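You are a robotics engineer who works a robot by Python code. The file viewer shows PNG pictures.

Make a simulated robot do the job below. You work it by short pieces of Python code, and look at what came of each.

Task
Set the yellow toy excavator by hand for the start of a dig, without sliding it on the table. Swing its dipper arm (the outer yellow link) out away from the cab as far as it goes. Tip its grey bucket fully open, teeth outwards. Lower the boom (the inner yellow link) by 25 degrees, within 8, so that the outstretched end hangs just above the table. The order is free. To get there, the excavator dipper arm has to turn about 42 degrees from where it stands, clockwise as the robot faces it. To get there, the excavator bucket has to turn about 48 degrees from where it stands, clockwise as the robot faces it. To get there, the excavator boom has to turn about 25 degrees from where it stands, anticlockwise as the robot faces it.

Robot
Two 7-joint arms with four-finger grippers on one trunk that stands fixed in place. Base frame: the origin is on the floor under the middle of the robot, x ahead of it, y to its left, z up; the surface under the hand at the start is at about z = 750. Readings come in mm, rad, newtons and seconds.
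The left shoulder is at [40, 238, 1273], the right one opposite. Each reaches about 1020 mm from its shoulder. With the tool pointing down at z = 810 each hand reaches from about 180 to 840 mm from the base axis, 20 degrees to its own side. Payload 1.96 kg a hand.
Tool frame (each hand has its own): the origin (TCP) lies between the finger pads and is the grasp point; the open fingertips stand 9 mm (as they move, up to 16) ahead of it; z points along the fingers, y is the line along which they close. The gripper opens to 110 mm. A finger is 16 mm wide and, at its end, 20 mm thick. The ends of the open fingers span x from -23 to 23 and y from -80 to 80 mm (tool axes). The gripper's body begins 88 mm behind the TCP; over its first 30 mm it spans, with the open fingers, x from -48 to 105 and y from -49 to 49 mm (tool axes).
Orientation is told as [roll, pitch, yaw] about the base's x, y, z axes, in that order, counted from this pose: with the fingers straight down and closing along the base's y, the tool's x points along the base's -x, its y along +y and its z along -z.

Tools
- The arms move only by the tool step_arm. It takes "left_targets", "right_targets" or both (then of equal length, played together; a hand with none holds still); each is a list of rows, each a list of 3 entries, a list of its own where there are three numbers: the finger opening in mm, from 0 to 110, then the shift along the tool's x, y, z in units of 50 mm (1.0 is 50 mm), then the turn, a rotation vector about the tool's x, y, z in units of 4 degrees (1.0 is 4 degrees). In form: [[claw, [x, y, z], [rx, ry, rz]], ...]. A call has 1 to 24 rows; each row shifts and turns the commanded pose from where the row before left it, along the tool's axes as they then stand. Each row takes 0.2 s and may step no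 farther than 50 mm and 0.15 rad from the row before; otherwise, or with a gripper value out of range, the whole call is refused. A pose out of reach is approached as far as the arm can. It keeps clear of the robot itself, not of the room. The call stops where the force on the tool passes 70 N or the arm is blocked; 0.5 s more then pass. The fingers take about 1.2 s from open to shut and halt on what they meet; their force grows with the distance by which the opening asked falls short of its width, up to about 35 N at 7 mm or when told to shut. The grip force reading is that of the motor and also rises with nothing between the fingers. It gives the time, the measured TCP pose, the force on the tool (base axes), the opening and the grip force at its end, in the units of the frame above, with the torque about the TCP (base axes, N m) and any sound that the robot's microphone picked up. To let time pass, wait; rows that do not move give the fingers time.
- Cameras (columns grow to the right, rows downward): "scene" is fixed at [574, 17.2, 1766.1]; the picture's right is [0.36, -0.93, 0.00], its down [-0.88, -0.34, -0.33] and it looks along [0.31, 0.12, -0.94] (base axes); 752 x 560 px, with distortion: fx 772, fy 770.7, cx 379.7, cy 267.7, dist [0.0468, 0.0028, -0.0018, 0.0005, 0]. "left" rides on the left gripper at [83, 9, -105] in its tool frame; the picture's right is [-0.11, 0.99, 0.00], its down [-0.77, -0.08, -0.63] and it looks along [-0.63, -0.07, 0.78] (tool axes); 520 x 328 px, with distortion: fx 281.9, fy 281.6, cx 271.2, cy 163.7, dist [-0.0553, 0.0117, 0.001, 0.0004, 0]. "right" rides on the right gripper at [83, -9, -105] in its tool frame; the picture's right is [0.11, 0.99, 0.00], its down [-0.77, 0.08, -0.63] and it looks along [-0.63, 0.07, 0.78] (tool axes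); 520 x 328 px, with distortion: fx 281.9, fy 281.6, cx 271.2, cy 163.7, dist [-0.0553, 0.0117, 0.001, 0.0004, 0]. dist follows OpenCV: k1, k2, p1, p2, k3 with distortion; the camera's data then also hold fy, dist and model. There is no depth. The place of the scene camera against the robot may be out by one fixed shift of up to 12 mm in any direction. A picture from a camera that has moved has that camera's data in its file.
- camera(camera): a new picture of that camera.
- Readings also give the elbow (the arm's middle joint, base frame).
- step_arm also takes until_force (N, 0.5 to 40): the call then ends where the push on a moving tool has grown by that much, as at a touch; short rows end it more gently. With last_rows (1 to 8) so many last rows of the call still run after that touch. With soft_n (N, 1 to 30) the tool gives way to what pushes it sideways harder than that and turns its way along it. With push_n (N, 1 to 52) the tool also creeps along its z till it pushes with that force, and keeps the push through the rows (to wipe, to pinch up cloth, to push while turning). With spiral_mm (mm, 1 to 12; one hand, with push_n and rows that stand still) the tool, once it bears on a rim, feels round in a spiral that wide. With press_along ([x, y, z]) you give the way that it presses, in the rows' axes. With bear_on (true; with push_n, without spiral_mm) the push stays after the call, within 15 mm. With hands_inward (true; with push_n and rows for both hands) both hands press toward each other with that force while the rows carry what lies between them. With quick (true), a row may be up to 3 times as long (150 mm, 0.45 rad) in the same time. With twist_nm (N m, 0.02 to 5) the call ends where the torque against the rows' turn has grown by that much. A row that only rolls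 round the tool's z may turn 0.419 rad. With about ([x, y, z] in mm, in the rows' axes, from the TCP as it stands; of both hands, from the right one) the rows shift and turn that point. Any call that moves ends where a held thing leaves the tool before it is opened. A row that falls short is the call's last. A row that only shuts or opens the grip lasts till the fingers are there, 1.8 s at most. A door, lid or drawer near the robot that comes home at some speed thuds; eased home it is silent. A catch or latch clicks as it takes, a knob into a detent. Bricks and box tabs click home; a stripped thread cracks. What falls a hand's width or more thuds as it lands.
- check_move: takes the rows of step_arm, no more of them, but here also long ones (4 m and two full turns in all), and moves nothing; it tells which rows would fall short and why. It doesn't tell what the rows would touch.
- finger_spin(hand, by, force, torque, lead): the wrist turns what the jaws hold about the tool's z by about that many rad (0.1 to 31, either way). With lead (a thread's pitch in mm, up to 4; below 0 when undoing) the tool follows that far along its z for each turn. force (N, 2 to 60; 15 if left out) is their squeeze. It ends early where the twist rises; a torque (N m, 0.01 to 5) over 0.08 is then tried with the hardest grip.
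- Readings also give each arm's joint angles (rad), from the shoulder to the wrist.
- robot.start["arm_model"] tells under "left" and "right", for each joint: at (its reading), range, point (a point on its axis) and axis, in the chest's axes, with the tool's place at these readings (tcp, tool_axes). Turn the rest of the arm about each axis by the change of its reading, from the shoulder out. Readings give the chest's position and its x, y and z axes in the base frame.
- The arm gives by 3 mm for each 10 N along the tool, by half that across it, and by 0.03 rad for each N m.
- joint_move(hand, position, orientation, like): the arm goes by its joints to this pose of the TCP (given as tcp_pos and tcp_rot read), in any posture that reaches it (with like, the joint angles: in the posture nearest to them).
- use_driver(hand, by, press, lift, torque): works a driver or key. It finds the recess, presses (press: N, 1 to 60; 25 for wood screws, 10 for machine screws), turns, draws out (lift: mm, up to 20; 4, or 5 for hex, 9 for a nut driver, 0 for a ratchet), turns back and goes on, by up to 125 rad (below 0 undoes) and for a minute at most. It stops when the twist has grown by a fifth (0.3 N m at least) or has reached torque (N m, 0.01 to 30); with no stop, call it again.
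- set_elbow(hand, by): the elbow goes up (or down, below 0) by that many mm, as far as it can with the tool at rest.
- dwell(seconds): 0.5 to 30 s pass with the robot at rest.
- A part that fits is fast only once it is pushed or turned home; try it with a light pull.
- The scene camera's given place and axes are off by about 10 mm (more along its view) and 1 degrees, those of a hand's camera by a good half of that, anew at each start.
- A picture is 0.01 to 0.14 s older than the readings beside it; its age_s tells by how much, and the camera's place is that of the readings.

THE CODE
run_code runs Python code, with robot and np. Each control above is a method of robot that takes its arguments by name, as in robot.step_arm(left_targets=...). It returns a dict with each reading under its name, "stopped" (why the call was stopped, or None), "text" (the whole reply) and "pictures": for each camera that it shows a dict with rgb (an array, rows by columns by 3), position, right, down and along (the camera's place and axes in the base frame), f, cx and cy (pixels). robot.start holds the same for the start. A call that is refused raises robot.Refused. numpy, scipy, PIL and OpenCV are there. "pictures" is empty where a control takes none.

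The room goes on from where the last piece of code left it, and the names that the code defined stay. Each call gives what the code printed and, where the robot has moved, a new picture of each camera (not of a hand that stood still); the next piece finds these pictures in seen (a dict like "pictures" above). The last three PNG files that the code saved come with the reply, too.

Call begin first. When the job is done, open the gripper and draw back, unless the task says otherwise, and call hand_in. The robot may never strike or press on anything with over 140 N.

Request:
begin()

```text
The code runs in /workdir/runs/start0.
clock: 0.0
left_tcp_pos: [449.2, 277.4, 1103.3]
left_tcp_rot: [0.001, 0.0, 0.131]
left_ft_force: [0.0, 0.2, 0.3]
left_moment: [0.02, 0.0, -0.02]
left_grip_width: 110.1
left_gripper_force: 0.2
left_joint angles: [1.597, 0.993, -1.424, 2.232, -2.168, 2.093, -2.475]
left_elbow: [309.8, 591.4, 1285.9]
right_tcp_pos: [428.4, -123.3, 1125.6]
right_tcp_rot: [0.0, 0.0, 0.131]
right_ft_force: [0.2, 0.7, -0.2]
right_moment: [0.01, 0.0, 0.01]
right_grip_width: 110.2
right_gripper_force: 0.3
right_joint angles: [1.642, 0.611, -1.412, 2.236, -2.11, 2.087, -2.342]
right_elbow: [419.9, -462.6, 1307.7]
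chest position: [-0.2, 0.8, 1273.6]
chest axes: [[1.0, 0.0, 0.0], [0.0, 1.0, 0.0], [0.0, 0.0, 1.0]]
at 0 s; pictures: scene, right, left
```

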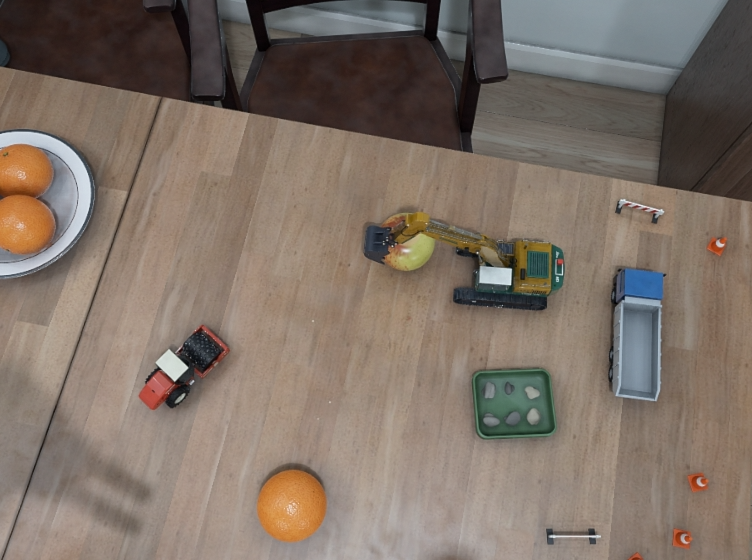

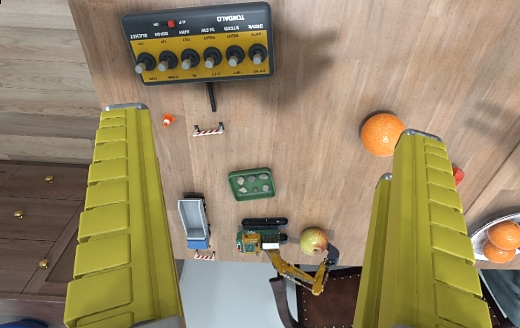

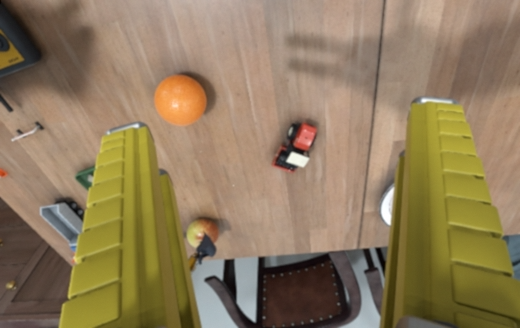

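```python
import cv2, json
from PIL import Image
st=robot.start
print(st.keys())
for k,p in st['pictures'].items():
    print(k,{a:b for a,b in p.items() if a!='rgb'})
print(st['arm_model'])
def crop(p,x0,y0,x1,y1,s,name):
    im=Image.fromarray(p['rgb'] if isinstance(p,dict) else p).crop((x0,y0,x1,y1)).resize((int((x1-x0)*s),int((y1-y0)*s)),Image.BICUBIC)
    im.save(name)
crop(st['pictures']['scene'],340,180,600,340,4,'a.png')
crop(st['pictures']['right'],200,190,370,310,6,'b.png')
```

```text
dict_keys(['stopped', 'text', 'clock', 'left_tcp_pos', 'left_tcp_rot', 'left_ft_force', 'left_moment', 'left_grip_width', 'left_gripper_force', 'left_joint angles', 'left_elbow', 'right_tcp_pos', 'right_tcp_rot', 'right_ft_force', 'right_moment', 'right_grip_width', 'right_gripper_force', 'right_joint angles', 'right_elbow', 'chest position', 'chest axes', 'pictures', 'arm_model'])
scene {'position': array([ 574. ,   17.2, 1766.1]), 'right': array([ 0.362 , -0.9322,  0.    ]), 'down': array([-0.8786, -0.3412, -0.3341]), 'along': array([ 0.3114,  0.1209, -0.9425]), 'f': 772.0, 'cx': 379.7, 'cy': 267.7, 'fy': 770.7, 'dist': array([ 0.0468,  0.0028, -0.0018,  0.0005,  0.    ]), 'model': 'radial', 'age_s': 0.1}
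right {'position': array([ 350.2, -142.5, 1229.6]), 'right': array([-2.347e-01,  9.720e-01,  5.000e-04]), 'down': array([0.7558, 0.1822, 0.629 ]), 'along': array([ 0.6113,  0.1481, -0.7774]), 'f': 281.9, 'cx': 271.2, 'cy': 163.7, 'fy': 281.6, 'dist': array([-0.0553,  0.0117,  0.001 ,  0.0004,  0.    ]), 'model': 'radial', 'age_s': 0.041}
left {'position': array([ 365.5,  278. , 1208.4]), 'right': array([-2.380e-02,  9.997e-01, -1.000e-04]), 'down': array([0.7768, 0.0185, 0.6295]), 'along': array([ 0.6293,  0.0148, -0.777 ]), 'f': 281.9, 'cx': 271.2, 'cy': 163.7, 'fy': 281.6, 'dist': array([-0.0553,  0.0117,  0.001 ,  0.0004,  0.    ]), 'model': 'radial', 'age_s': 0.053}
{'left': {'at': [1.59698, 0.99239, -1.42471, 2.23193, -2.16787, 2.09195, -2.47505], 'range': [[-1.15192, 2.96706], [-0.40143, 2.56563], [-2.56563, 2.56563], [0.03491, 2.51327], [-2.86234, 2.86234], [-2.86234, 2.86234], [-3.00197, 3.00197]], 'point': [[40.0, 161.1, 0.0], [40.0, 238.3, 0.0], [112.5, 349.5, 1.9], [309.1, 591.0, 11.9], [374.7, 498.4, 29.2], [448.3, 278.6, 58.0], [448.3, 278.6, 3.0]], 'axis': [[0.0, -1.0, 0.0], [-0.0263, 0.0, 0.9997], [-0.5465, -0.8374, -0.0144], [0.1478, -0.0796, -0.9858], [-0.3151, 0.941, -0.1232], [0.4418, 0.7449, 0.4999], [0.0002, 0.0002, 1.0]], 'slides': [False, False, False, False, False, False, False], 'tcp': [448.3, 278.6, -169.9], 'tool_axes': [[-0.9914, -0.1309, 0.0003], [-0.1309, 0.9914, -0.0002], [-0.0002, -0.0002, -1.0]]}, 'right': {'at': [1.64235, 0.61069, -1.41215, 2.23524, -2.10975, 2.08672, -2.34171], 'range': [[-1.15192, 2.96706], [-0.40143, 2.56563], [-2.56563, 2.56563], [0.03491, 2.51327], [-2.86234, 2.86234], [-2.86234, 2.86234], [-3.00197, 3.00197]], 'point': [[40.0, -161.1, 0.0], [40.0, -238.3, 0.0], [148.5, -314.4, 7.8], [419.9, -465.3, 32.5], [445.0, -354.9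, 51.2], [429.1, -123.6, 79.2], [429.1, -123.5, 24.2]], 'axis': [[0.0, -1.0, 0.0], [0.0715, 0.0, -0.9974], [0.8171, -0.5735, 0.0586], [-0.161, -0.1295, 0.9784], [-0.0681, 0.9905, 0.1199], [-0.6942, 0.5178, -0.5], [-0.0002, 0.0001, -1.0]], 'slides': [False, False, False, False, False, False, False], 'tcp': [429.1, -123.5, -148.6], 'tool_axes': [[-0.9916, -0.1297, 0.0001], [-0.1297, 0.9916, 0.0001], [-0.0002, 0.0001, -1.0]]}}
at 0 s; pictures: a.png, b.png
```

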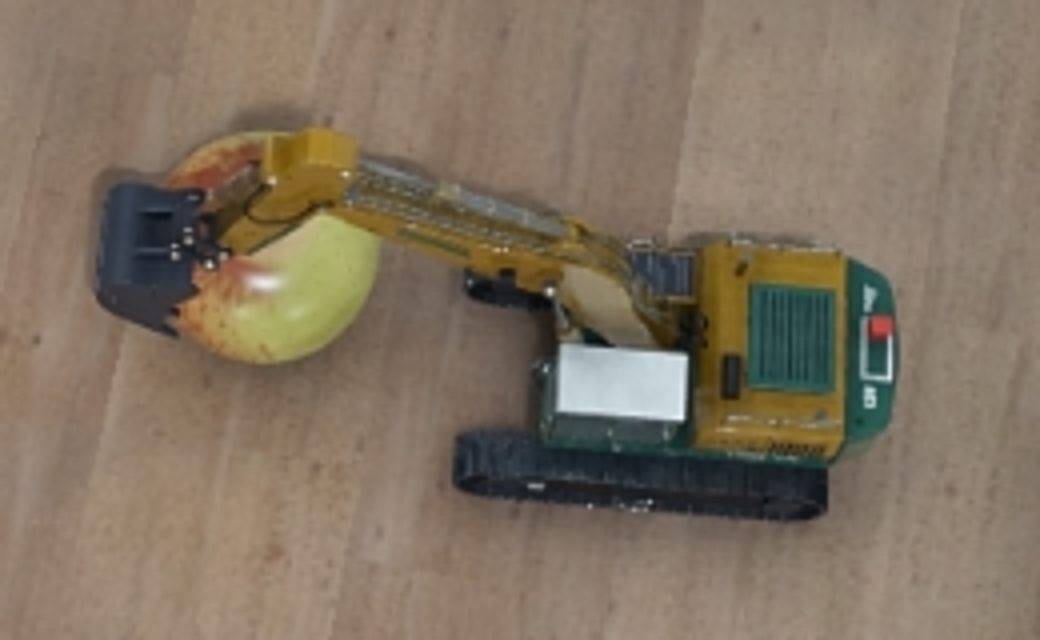

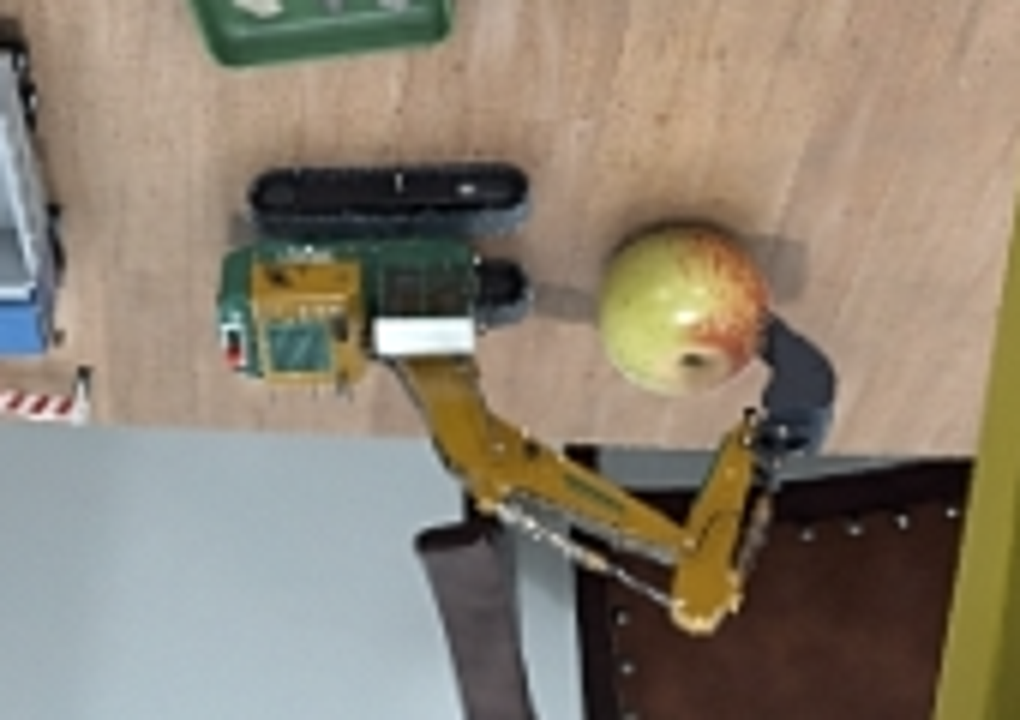

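```python
from scipy.spatial.transform import Rotation as Rot
np.set_printoptions(precision=1,suppress=True,linewidth=150)
def K(p): return np.array([[p['f'],0,p['cx']],[0,p['fy'],p['cy']],[0,0,1.]])
def CR(p): return np.stack([p['right'],p['down'],p['along']],1)
def ray(p,u,v):
    n=cv2.undistortPoints(np.array([[[u,v]]],float),K(p),np.array(p['dist']))[0,0]
    d=CR(p)@np.array([n[0],n[1],1.]); return np.array(p['position']),d/np.linalg.norm(d)
def onz(p,u,v,z=750):
    o,d=ray(p,u,v); return o+d*(z-o[2])/d[2]
def onplane(p,u,v,P,n):
    o,d=ray(p,u,v); return o+d*np.dot(P-o,n)/np.dot(d,n)
def proj(p,X):
    X=np.atleast_2d(np.array(X,float)); c=(X-p['position'])@CR(p)
    return cv2.projectPoints(c,np.zeros(3),np.zeros(3),K(p),np.array(p['dist']))[0][:,0]
def tri(obs):
    A=np.zeros((3,3));b=np.zeros(3)
    for p,u,v in obs:
        o,d=ray(p,u,v);M=np.eye(3)-np.outer(d,d);A+=M;b+=M@o
    X=np.linalg.solve(A,b)
    return X,[np.round(proj(p,X)[0]-[u,v],1) for p,u,v in obs]
S0=st['pictures']['scene'];R0=st['pictures']['right'];L0=st['pictures']['left']
a=lambda x,y:(340+x/4-.375,180+y/4-.375)
b=lambda x,y:(200+x/6-.42,190+y/6-.42)
print('apple',tri([(S0,*a(265,248)),(R0,*b(685,308)),(L0,203,233)]))
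print('dipper top',tri([(S0,*a(328,145)),(R0,*b(700,622))]))
print('switch',tri([(S0,*a(881,327)),(R0,*b(234,355))]))
print('cab roof c',tri([(S0,*a(622,382)),(R0,*b(425,335))]))
print('track front',tri([(S0,*a(458,480)),(R0,*b(525,185))]))
print('track rear',tri([(S0,*a(826,505)),(R0,*b(250,190))]))
print('orange',tri([(S0,292,505),(R0,383,134),(L0,180,99)]))
print('bucket',tri([(S0,*a(150,250)),(R0,*b(800,400)),(L0,207,247)]))
for n,(u,v) in dict(tray=(514,403),truck=(638,335),roller=(185,367),edge1=(250,113),edge2=(660,185),bar=(640,211)).items(): print(n,onz(S0,u,v))
print('remote',onz(R0,200,45,790))
```

```text
apple (array([951. , 122.2, 768.6]), [array([1.6, 1.7]), array([0. , 0.6]), array([ 1.1, -0.1])])
dipper top (array([930.5, 102.3, 925.5]), [array([0.1, 0. ]), array([0.1, 0. ])])
switch (array([988. , -77.5, 799.1]), [array([-1., -0.]), array([-0.5,  0.1])])
cab roof c (array([933.4,  -4. , 813.4]), [array([-0.4,  0. ]), array([-0.2,  0.1])])
track front (array([903.5,  34.7, 749.8]), [array([0.4, 0. ]), array([ 0.2, -0. ])])
track rear (array([941.1, -83.4, 745.9]), [array([-1.5, -0. ]), array([-0.8,  0.1])])
orange (array([576.9, 131.4, 784.2]), [array([ 0.9, -1.7]), array([ 1.3, -1.5]), array([-0.7,  0.8])])
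bucket (array([910.5, 149.4, 837.5]), [array([1.5, 1.9]), array([-0.1,  0.6]), array([1.3, 0.1])])
tray [797.6 -85.  750. ]
truck [ 945.6 -211.7  750. ]
roller [684.7 338.3 750. ]
edge1 [1068.7  417.7  750. ]
edge2 [1173.6 -183.1  750. ]
bar [1123.8 -167.1  750. ]
remote [ 496.4 -217.7  790. ]
at 0 s; pictures: none, as the robot has not moved
```

```python
from scipy.optimize import least_squares
RD=np.diag([-1.,1,-1])
def rpy2R(r): return Rot.from_euler('xyz',r).as_matrix()@RD
def R2rpy(R): return Rot.from_matrix(R@RD).as_euler('xyz')
last=dict(st)
def upd(r):
    for k,v in r.items():
        if k!='pictures': last[k]=v
    return r
def pose(h): return np.array(last[h+'_tcp_pos'],float),rpy2R(last[h+'_tcp_rot'])
def unit(v): v=np.array(v,float); return v/np.linalg.norm(v)
def mkR(z,xh):
    z=unit(z);x=unit(np.array(xh,float)-z*np.dot(xh,z));return np.stack([x,np.cross(z,x),z],1)
def dirv(az,el): az=np.radians(az);el=np.radians(el);return np.array([np.cos(el)*np.cos(az),np.cos(el)*np.sin(az),-np.sin(el)])
def rows_for(p0,R0_,way,claw,smax=30,amax=0.12):
    rows=[];p,R=p0.copy(),R0_.copy()
    for P,Q in way:
        P=np.array(P,float)
        rv=Rot.from_matrix(R.T@Q).as_rotvec()
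        n=int(max(1,np.ceil(np.linalg.norm(P-p)/smax),np.ceil(np.linalg.norm(rv)/amax)))
        d=(P-p)/n
        for i in range(n):
            rows.append([float(claw),list(map(float,R.T@d/50)),list(map(float,np.degrees(rv/n)/4))])
            p=p+d;R=R@Rot.from_rotvec(rv/n).as_matrix()
    return rows
def brief(r,h):
    print('t',r['clock'],'stop',r['stopped'],'pos',np.array(r[h+'_tcp_pos']),'rpy',r[h+'_tcp_rot'],'F',r[h+'_ft_force'],'M',r[h+'_moment'],'w',r[h+'_grip_width'],'gf',r[h+'_gripper_force'])
def goto(h,way,claw,smax=30,amax=0.12,**kw):
    p,R=pose(h);rows=rows_for(p,R,way,claw,smax,amax)
    for i in range(0,len(rows),24):
        r=upd(robot.step_arm(**{h+'_targets':rows[i:i+24]},**kw));brief(r,h)
        if r['stopped']: break
    return r
def check(h,way,claw=110):
    p,R=pose(h);rows=rows_for(p,R,way,claw,1000,3)
    r=robot.check_move(**{h+'_targets':rows});print(r['text']);return r
CH=np.array([0,0,1273.6])
def fk(h,q,allp=False):
    m=st['arm_model'][h];R=np.eye(3);t=np.zeros(3);pts=[]
    for i in range(7):
        pt=np.array(m['point'][i]);ax=unit(m['axis'][i]);pts.append(R@pt+t+CH)
        Ri=Rot.from_rotvec(ax*(q[i]-m['at'][i])).as_matrix()
        t=t+R@(pt-Ri@pt);R=R@Ri
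    P=R@np.array(m['tcp'])+t+CH;Q=R@np.array(m['tool_axes']).T
    return (P,Q,pts) if allp else (P,Q)
def ik(h,P,Q,q0=None):
    m=st['arm_model'][h];rg=np.array(m['range'])
    q0=np.array(last[h+'_joint angles'] if q0 is None else q0)
    q0=np.clip(q0,rg[:,0]+1e-3,rg[:,1]-1e-3)
    def f(q):
        p,R=fk(h,q);return np.r_[p-P,200*Rot.from_matrix(R.T@Q).as_rotvec(),0.3*(q-q0)]
    s=least_squares(f,q0,bounds=(rg[:,0],rg[:,1]));return s.x,np.linalg.norm(s.fun[:6])
# viewing pose for right hand
Qv=mkR(dirv(18,55),[0,0,-1]);Pv=np.array([680,-20,900.])
check('right',[(Pv,Qv)])
q,e=ik('right',Pv,Qv);print(np.round(q,2).tolist(),e)
```

```text
every row is in reach
[1.25, 0.4, -1.6, 1.69, -2.83, 1.36, -2.38] 0.0005527685953240368
at 0 s; pictures: scene
```

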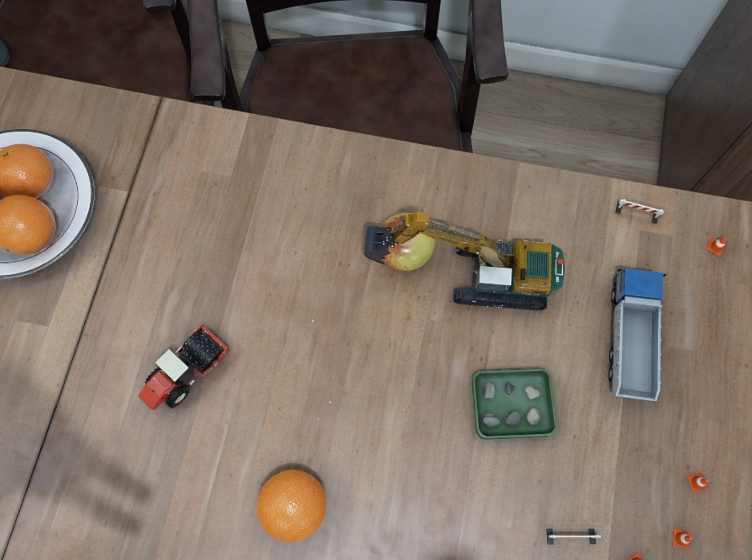

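```python
Qv=mkR(dirv(18,55),[0,0,-1])
r=goto('right',[([600,-60,1000],Qv),([730,10,890],Qv)],110)
V=[]
def snap(h='right'):
    p=robot.camera(camera=h)['pictures'][h];V.append(p);return p
p=snap();crop(p,130,40,410,280,4,'a.png');print(p['position'])
```

```text
t 3.5 stop None pos [730.    9.2 888.4] rpy [-0.001, -0.609, 0.319] F [-0.7, -0.1, 0.3] M [0.01, -0.03, 0.01] w 110.2 gf 0.0
[611.7 -39.3 927.6]
at 4 s; pictures: scene, right, a.png
```

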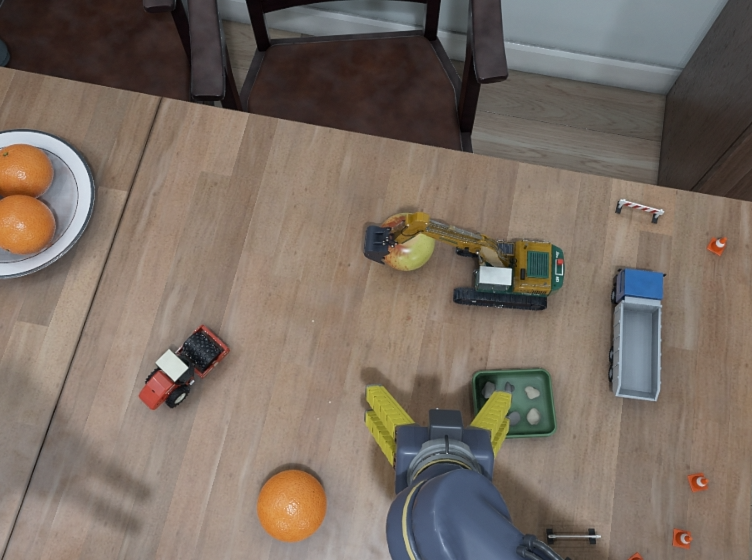

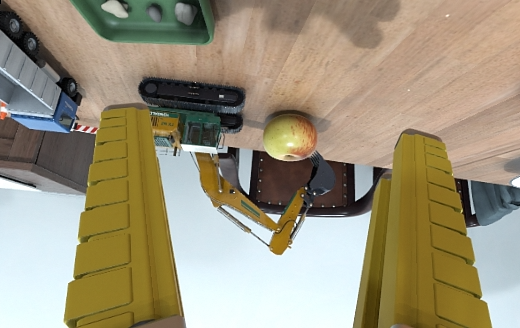

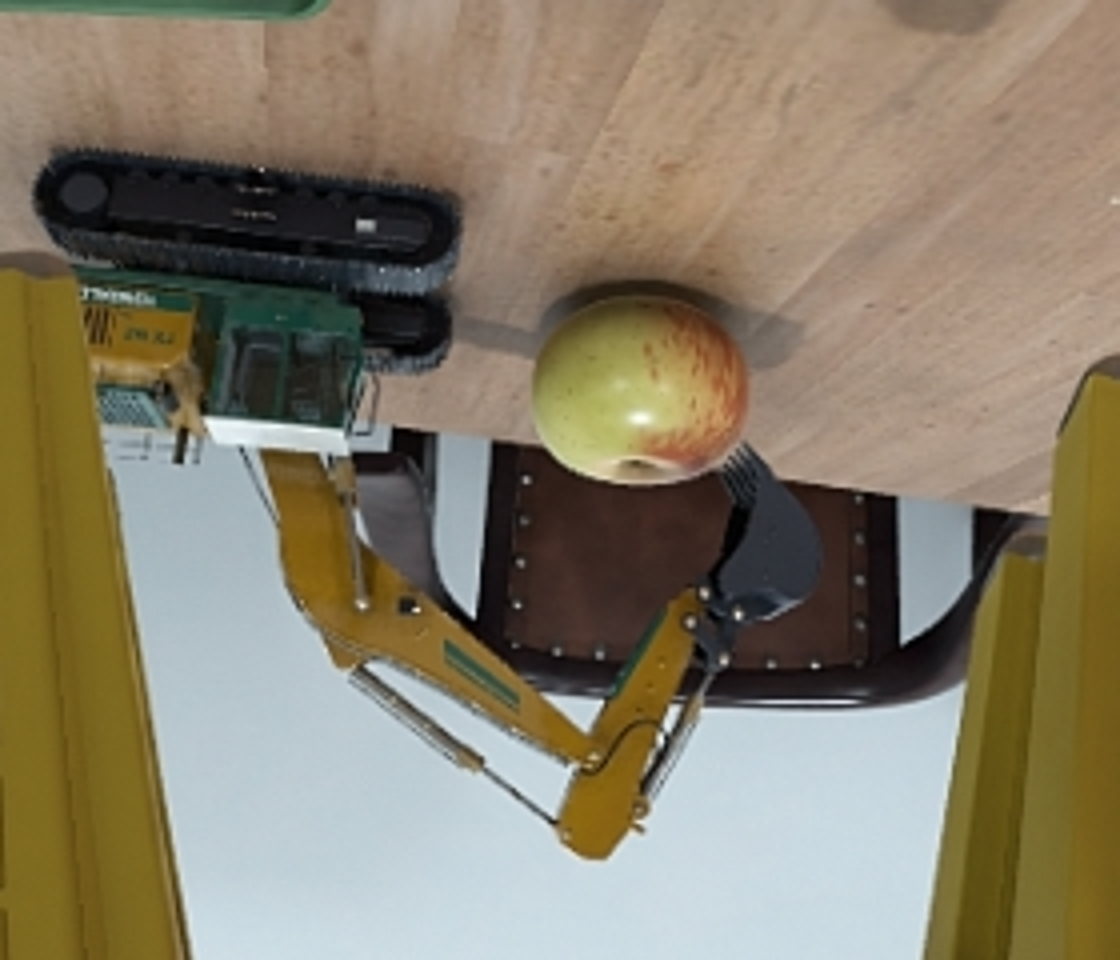

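```python
Q2=mkR(dirv(18,50),[0,0,-1])
check('right',[([820,50,865],Q2)])
r=goto('right',[([820,50,865],Q2)],110)
p=snap();print(p['position'])
def show(p,name,box=(130,20,420,328),s=4):
    crop(p,*box,s,name)
show(p,'a.png')
```

```text
every row is in reach
t 4.8 stop None pos [819.3  51.8 865.3] rpy [-0.002, -0.697, 0.313] F [-1.1, 1.1, -0.1] M [-0.01, -0.01, -0.02] w 110.2 gf 0.0
[699.6   2.5 893.5]
at 5 s; pictures: scene, right, a.png
```

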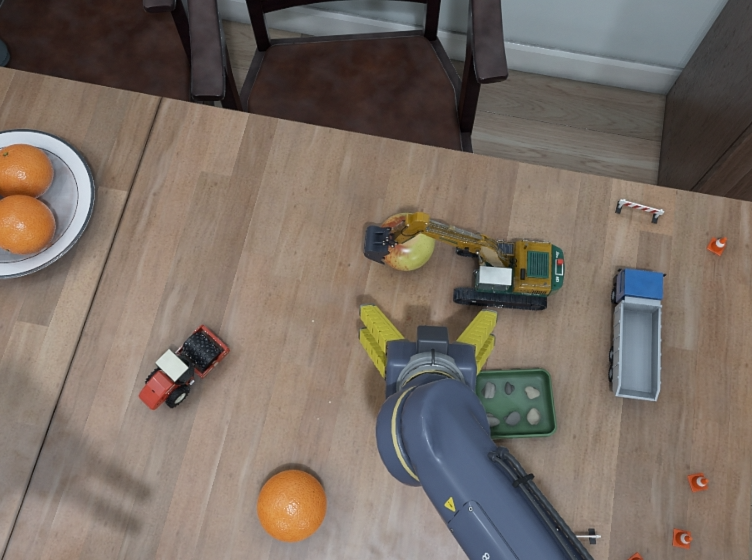

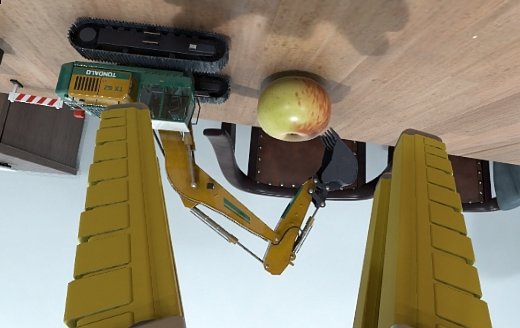

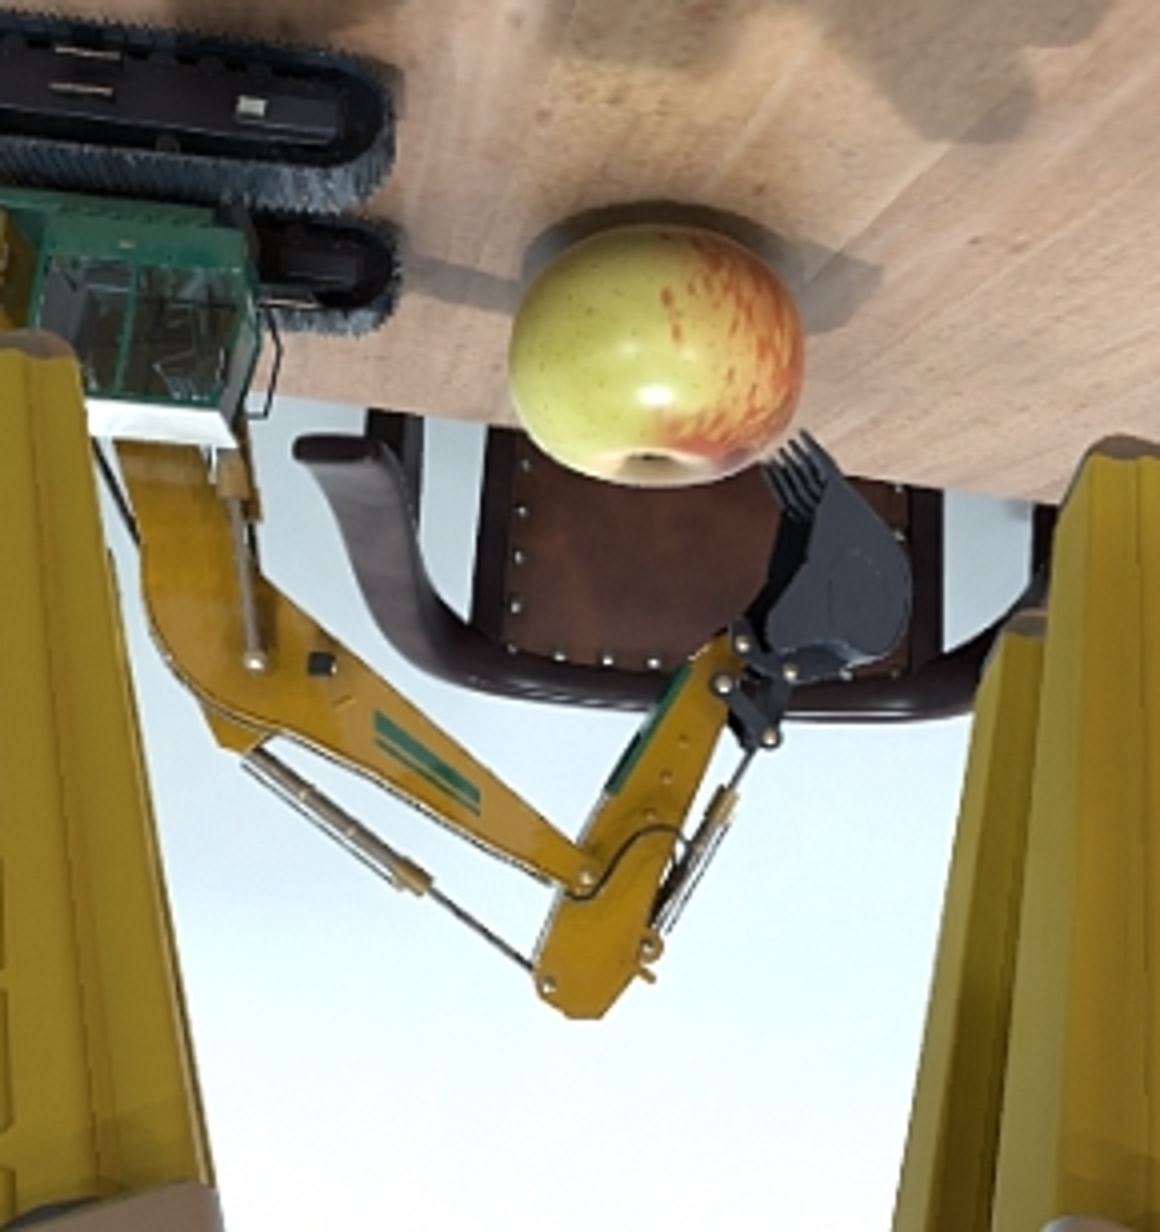

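```python
Q3=mkR(dirv(-10,50),[0,0,-1]);P3=[790,140,890]
Q4=mkR(dirv(45,50),[0,0,-1]);P4=[835,-40,880]
check('right',[(P3,Q3),([790,30,890],Q2),(P4,Q4)])
r=goto('right',[(P3,Q3)],110)
p=snap();show(p,'a.png');print(p['position'])
r=goto('right',[([790,30,890],Q2),(P4,Q4)],110)
p=snap();show(p,'b.png');print(p['position'])
```

```text
right hand would fall short: row 3 (row 3: joint 7 at its end (1 is at the shoulder); short by 19.0 mm and 0.105 rad; another posture of the arm reaches the last pose)
t 6.3 stop None pos [791.8 138.3 890.7] rpy [0.005, -0.702, -0.18] F [-0.6, -0.1, 0.5] M [-0.04, -0.01, -0.03] w 110.2 gf 0.1
[662.2 153.  917.3]
t 8.7 stop None pos [824.7 -25.1 883.1] rpy [0.004, -0.701, 0.681] F [0.1, -0.2, 0.2] M [-0.04, 0.02, -0.02] w 110.2 gf 0.1
[ 729.6 -113.9  909.2]
at 9 s; pictures: scene, right, a.png, b.png
```

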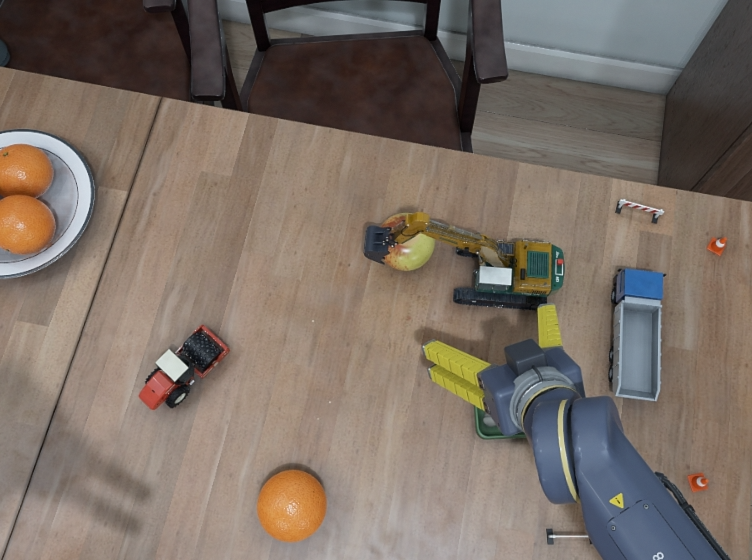

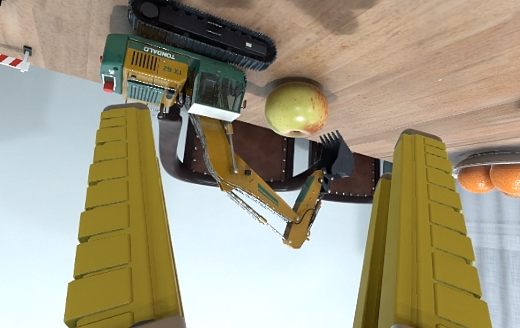

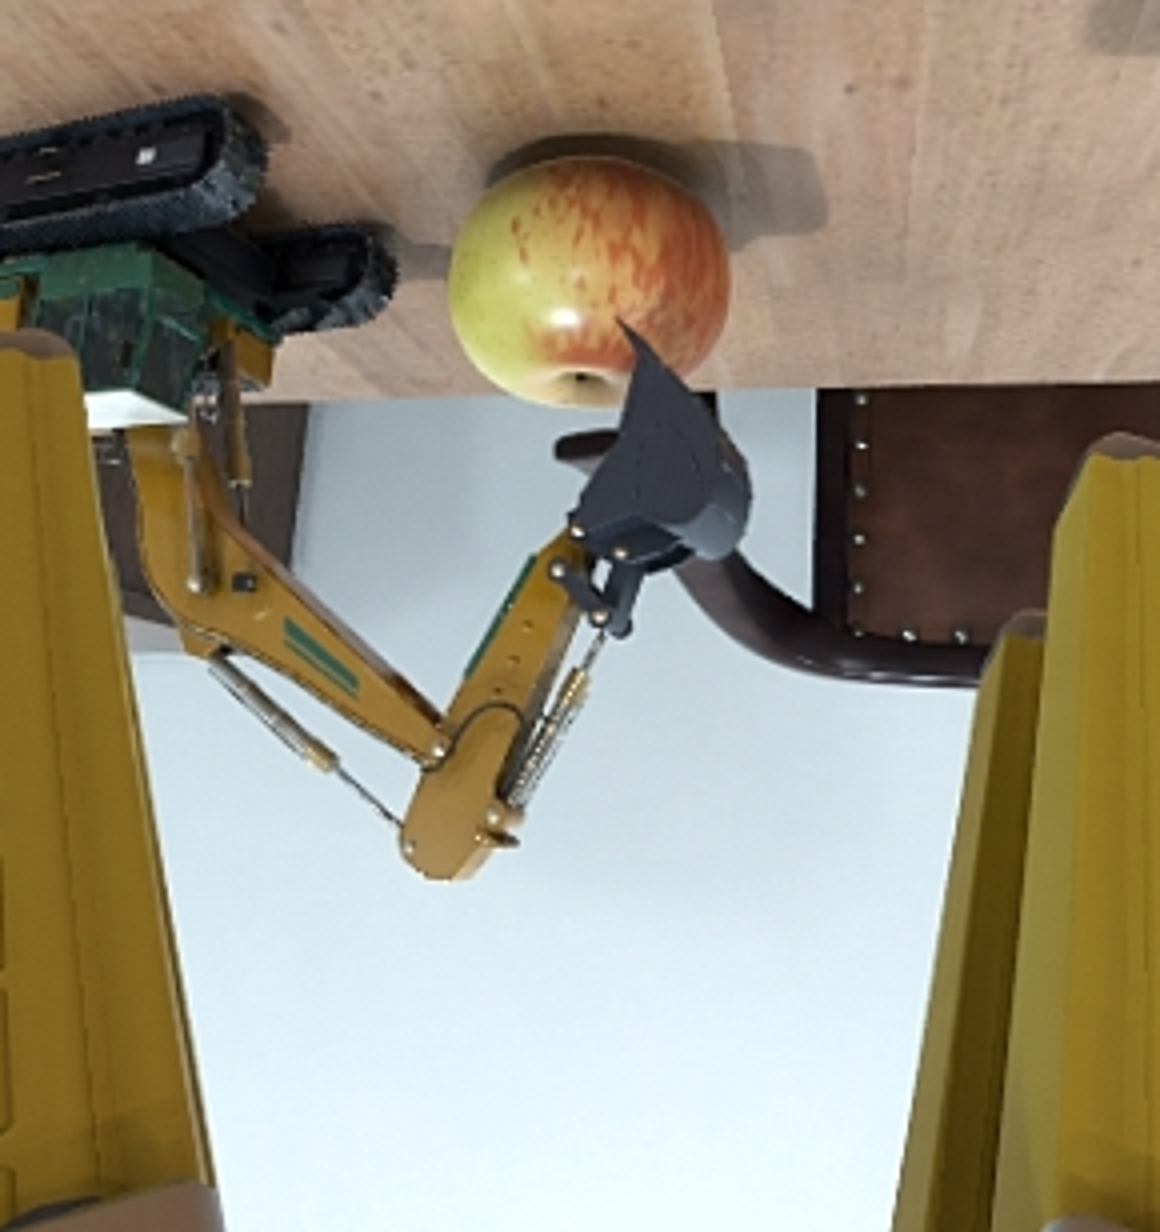

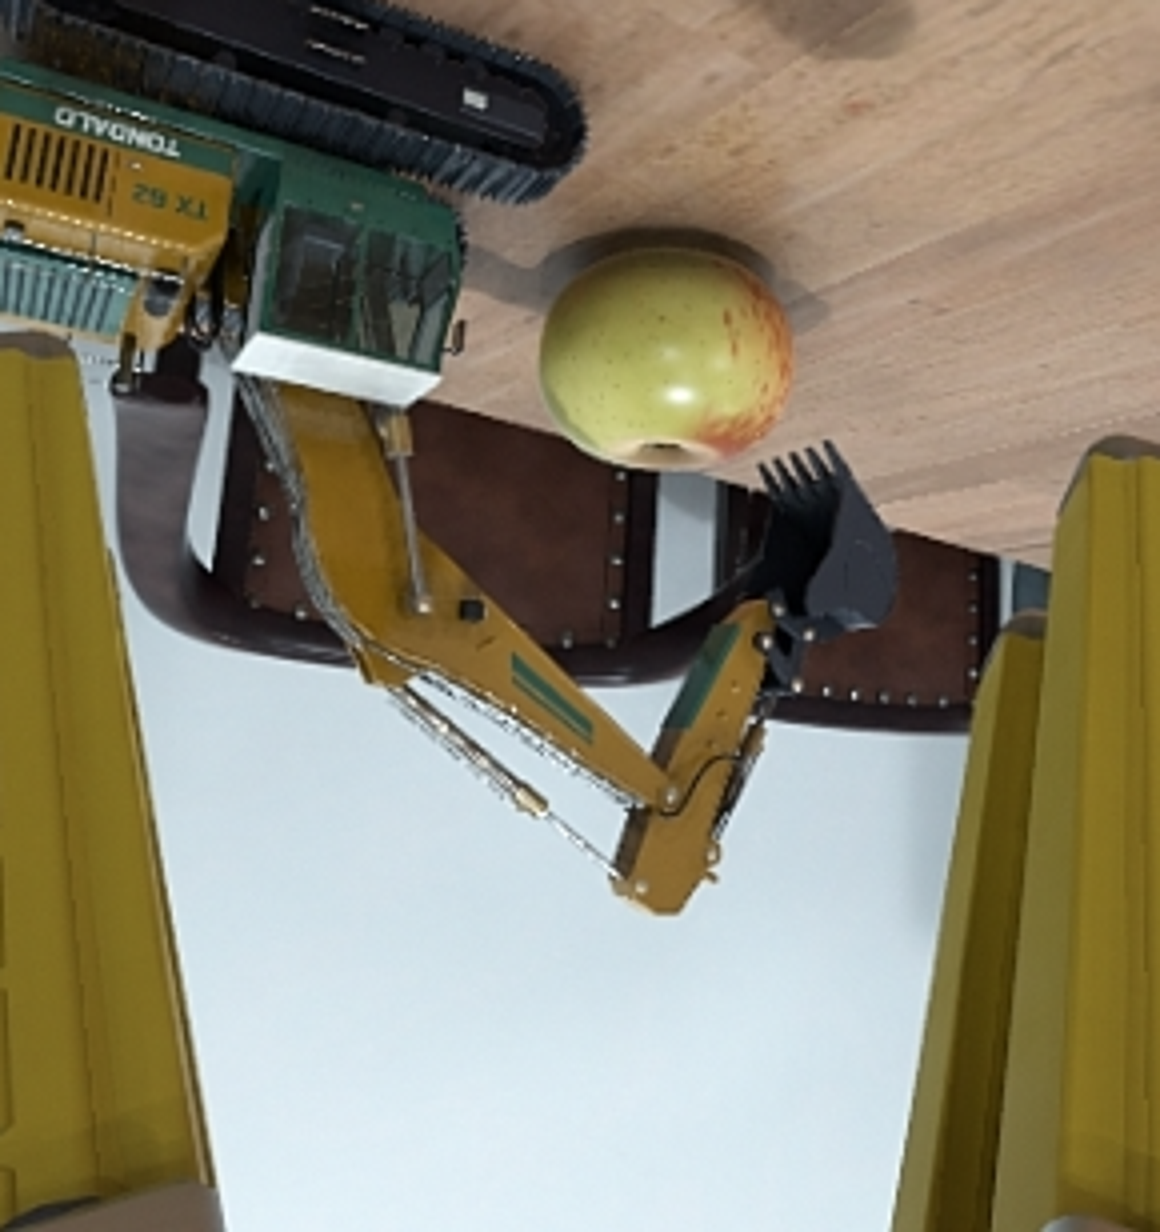

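```python
c=lambda x,y:(130+x/4-.5,20+y/4-.5)
c0=lambda x,y:(130+x/4-.5,40+y/4-.5)
F={ # views V0,V1,V2,V3
'dip_pin':[c0(592,759),c(585,877),c(437,749),c(670,796)],
'buck_pin':[c0(705,594),c(743,645),c(577,532),c(778,610)],
'link_pin':[c0(691,622),c(724,685),c(557,570),c(765,642)],
'buck_pin2':[c0(738,614),c(791,673),c(621,553),c(809,635)],
'rod_pin':[c0(724,660),c(770,739),c(598,617),c(797,686)],
'dip_tail':[c0(565,834),c(549,986),c(410,847),c(641,888)],
'boom_cyl':[c0(362,604),c(255,662),c(199,584),c(424,607)],
'lamp':[c0(408,605),c(321,664),c(244,582),c(471,609)],
'tooth_near':[c0(743,441),c(803,430),c(617,318),c(827,441)],
'apple':[c0(641,390),c(657,354),c(590,281),c(666,359)],
'stem':[c0(634,463),c(648,457),c(582,377),c(663,447)],
'sticker':[c0(366,226),c(252,105),c(147,156),c(476,98)],
}
for k,o in F.items():
    X,e=tri([(V[i],*o[i]) for i in range(4)]);print(k,X,[list(map(float,x)) for x in e])
def adj(p,x):
    q=dict(p);C=CR(p);C2=C@Rot.from_rotvec(x[:3]).as_matrix()
    q['right'],q['down'],q['along']=C2.T;q['position']=np.array(p['position'])+C@x[3:6];return q
def res(x):
    W=[adj(p,x) for p in V[:4]];out=[]
    for k,o in F.items():
        X,_=tri([(W[i],*o[i]) for i in range(4)])
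        for i in range(4): out+=list((proj(W[i],X)[0]-o[i])/0.4)
    return np.r_[out,x[:3]/0.008,x[3:]/4]
s=least_squares(res,np.zeros(6),x_scale=[.01]*3+[4]*3);print(np.degrees(s.x[:3]).round(2).tolist(),s.x[3:],s.cost,(res(np.zeros(6))**2).sum()/2)
xR=s.x;W=[adj(p,xR) for p in V[:4]];PT={}
for k,o in F.items():
    X,e=tri([(W[i],*o[i]) for i in range(4)]);PT[k]=X;print(k,X,[list(map(float,x)) for x in e])
```

```text
dip_pin [915.6  98.1 909. ] [[0.5, 0.2], [0.7, -0.3], [-0.6, -0.5], [-0.8, 0.5]]
buck_pin [906.7 127.8 858.6] [[-0.2, 0.8], [1.0, -0.4], [-0.4, -1.3], [-0.6, 0.5]]
link_pin [907.5 123.8 867.5] [[-0.1, 0.8], [0.8, -0.4], [-0.3, -1.1], [-0.5, 0.3]]
buck_pin2 [903.8 138.  863.8] [[0.0, 0.8], [0.9, -0.4], [-0.4, -1.1], [-0.6, 0.3]]
rod_pin [904.2 133.8 878.2] [[0.0, 0.8], [1.0, -0.4], [-0.4, -1.2], [-0.7, 0.5]]
dip_tail [919.  93. 931.] [[0.9, 0.7], [0.4, -0.4], [-0.7, -0.8], [-0.9, 0.2]]
boom_cyl [930.3  29.8 871.2] [[0.7, 0.9], [1.0, -0.5], [-0.9, -0.5], [-1.2, -0.2]]
lamp [929.1  42.5 870.1] [[0.2, 1.0], [0.7, -0.7], [-0.5, -0.8], [-0.7, 0.2]]
tooth_near [897.2 134.6 811.3] [[0.0, 1.2], [0.7, -0.7], [-0.4, -1.3], [-0.6, 0.2]]
apple [946.9 122.7 779.1] [[0.0, 0.6], [0.8, -0.4], [-0.4, -0.4], [-0.6, -0.0]]
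stem [946.3 121.8 807.2] [[0.5, 0.9], [1.0, -0.6], [-0.8, -0.6], [-1.1, -0.1]]
sticker [904.8  12.4 766.4] [[0.5, 1.0], [0.7, -1.0], [-0.7, -0.8], [-1.2, 0.4]]
[-0.66, -0.16, -0.22] [-4.6  1.7 -5. ] 33.68436453103685 142.94223570005283
dip_pin [916.4  93.  915.3] [[0.3, -0.5], [0.1, 0.0], [-0.2, -0.1], [-0.4, 0.7]]
buck_pin [907.8 123.  864.2] [[-0.2, 0.0], [0.4, 0.0], [-0.0, -0.2], [-0.1, 0.2]]
link_pin [908.5 119.  873.2] [[-0.2, 0.0], [0.2, -0.0], [0.0, -0.1], [-0.0, 0.1]]
buck_pin2 [905.  133.5 869.4] [[-0.0, -0.0], [0.2, 0.0], [-0.1, -0.0], [-0.1, -0.0]]
rod_pin [905.3 129.2 883.9] [[-0.0, -0.0], [0.3, -0.1], [-0.1, -0.2], [-0.2, 0.2]]
dip_tail [919.6  87.8 937.6] [[0.7, 0.1], [-0.2, -0.1], [-0.2, -0.7], [-0.5, 0.6]]
boom_cyl [930.3  23.6 877.4] [[0.4, 0.1], [0.5, 0.1], [-0.4, -0.2], [-0.7, 0.1]]
lamp [929.2  36.5 876.2] [[-0.0, 0.2], [0.2, -0.2], [-0.1, -0.4], [-0.2, 0.4]]
tooth_near [898.4 129.7 816.4] [[0.0, 0.3], [0.1, -0.2], [-0.0, 0.3], [-0.0, -0.4]]
apple [948.4 117.4 784.8] [[0.0, -0.2], [0.4, 0.1], [-0.1, 1.0], [-0.0, -0.6]]
stem [947.8 116.7 812.9] [[0.5, 0.1], [0.7, -0.2], [-0.6, 0.6], [-0.6, -0.6]]
sticker [904.7   6.2 772.2] [[0.3, -0.0], [0.2, -0.2], [-0.2, 0.4], [-0.3, -0.3]]
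at 9 s; pictures: none, as the robot has not moved
```

```python
AZ=17.0
def setplane(az):
    global nn,uu
    nn=dirv(az,0);uu=np.array([-nn[1],nn[0],0])
setplane(AZ)
zz=np.array([0,0,1.])
def W3(s,z,n): return uu*s+nn*n+zz*z
def SZN(X): return np.array([X@uu,X[2],X@nn])
for k,X in PT.items(): print(k,SZN(X))
def rect(p,n0=903,s0=-400,s1=-20,z0=735,z1=965,k=3,grid=True):
    ss=s1-np.arange(int((s1-s0)*k))/k;zs=z1-np.arange(int((z1-z0)*k))/k
    Sg,Zg=np.meshgrid(ss,zs);X=Sg[...,None]*uu+Zg[...,None]*zz+n0*nn
    c_=(X-p['position'])@CR(p);x=c_[...,0]/c_[...,2];y=c_[...,1]/c_[...,2];r2=x*x+y*y;k1,k2,p1,p2,k3=p['dist']
    f=1+k1*r2+k2*r2*r2
    mx=(x*f+2*p1*x*y+p2*(r2+2*x*x))*p['f']+p['cx'];my=(y*f+p1*(r2+2*y*y)+2*p2*x*y)*p['fy']+p['cy']
    mx[c_[...,2]<1]=-10
    im=cv2.remap(np.ascontiguousarray(p['rgb']),mx.astype('f4'),my.astype('f4'),cv2.INTER_CUBIC)
    if grid:
        ov=im.copy()
        for s in range(int(np.ceil(s0/20))*20,int(s1),20):
            x=int((s1-s)*k);cv2.line(ov,(x,0),(x,im.shape[0]),(0,255,255),1);cv2.putText(im,str(s),(x+2,12),0,.4,(255,0,0),1);cv2.putText(ov,str(s),(x+2,12),0,.4,(255,0,0),1)
        for z in range(int(np.ceil(z0/20))*20,int(z1),20):
            y=int((z1-z)*k);cv2.line(ov,(0,y),(im.shape[1],y),(0,255,255),1);cv2.putText(im,str(z),(2,y-2),0,.4,(255,0,0),1);cv2.putText(ov,str(z),(2,y-2),0,.4,(255,0,0),1)
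        im=cv2.addWeighted(im,.75,ov,.25,0)
    return im
def save(im,n): Image.fromarray(im).save(n)
save(rect(W[1]),'a.png');save(rect(W[3]),'b.png')
def top(p,z0,s0=-400,s1=-100,n0=840,n1=1000,k=4):
    ss=s1-np.arange(int((s1-s0)*k))/k;ns=n1-np.arange(int((n1-n0)*k))/k
    Sg,Ng=np.meshgrid(ss,ns);X=Sg[...,None]*uu+Ng[...,None]*nn+z0*zz
    m=proj(p,X.reshape(-1,3)).reshape(*Sg.shape,2).astype('f4')
    im=cv2.remap(np.ascontiguousarray(p['rgb']),m[...,0],m[...,1],cv2.INTER_CUBIC);ov=im.copy()
    for n in range(n0,n1,10): y=int((n1-n)*k);cv2.line(ov,(0,y),(im.shape[1],y),(0,255,255),1);cv2.putText(ov,str(n),(2,y-2),0,.4,(255,0,0),1)
    return cv2.addWeighted(im,.7,ov,.3,0)
save(np.vstack([top(W[1],755,n0=840,n1=940),top(W[3],755,n0=840,n1=940),top(S0,765,n0=850,n1=970)]),'c.png')
```

```text
dip_pin [-179.   915.3  903.5]
buck_pin [-147.8  864.2  904.1]
link_pin [-151.9  873.2  903.6]
buck_pin2 [-137.   869.4  904.5]
rod_pin [-141.1  883.9  903.5]
dip_tail [-184.9  937.6  905.1]
boom_cyl [-249.4  877.4  896.6]
lamp [-236.8  876.2  899.3]
tooth_near [-138.6  816.4  897. ]
apple [-165.   784.8  941.3]
stem [-165.5  812.9  940.5]
sticker [-258.6  772.2  867. ]
at 9 s; pictures: a.png, b.png, c.png
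```

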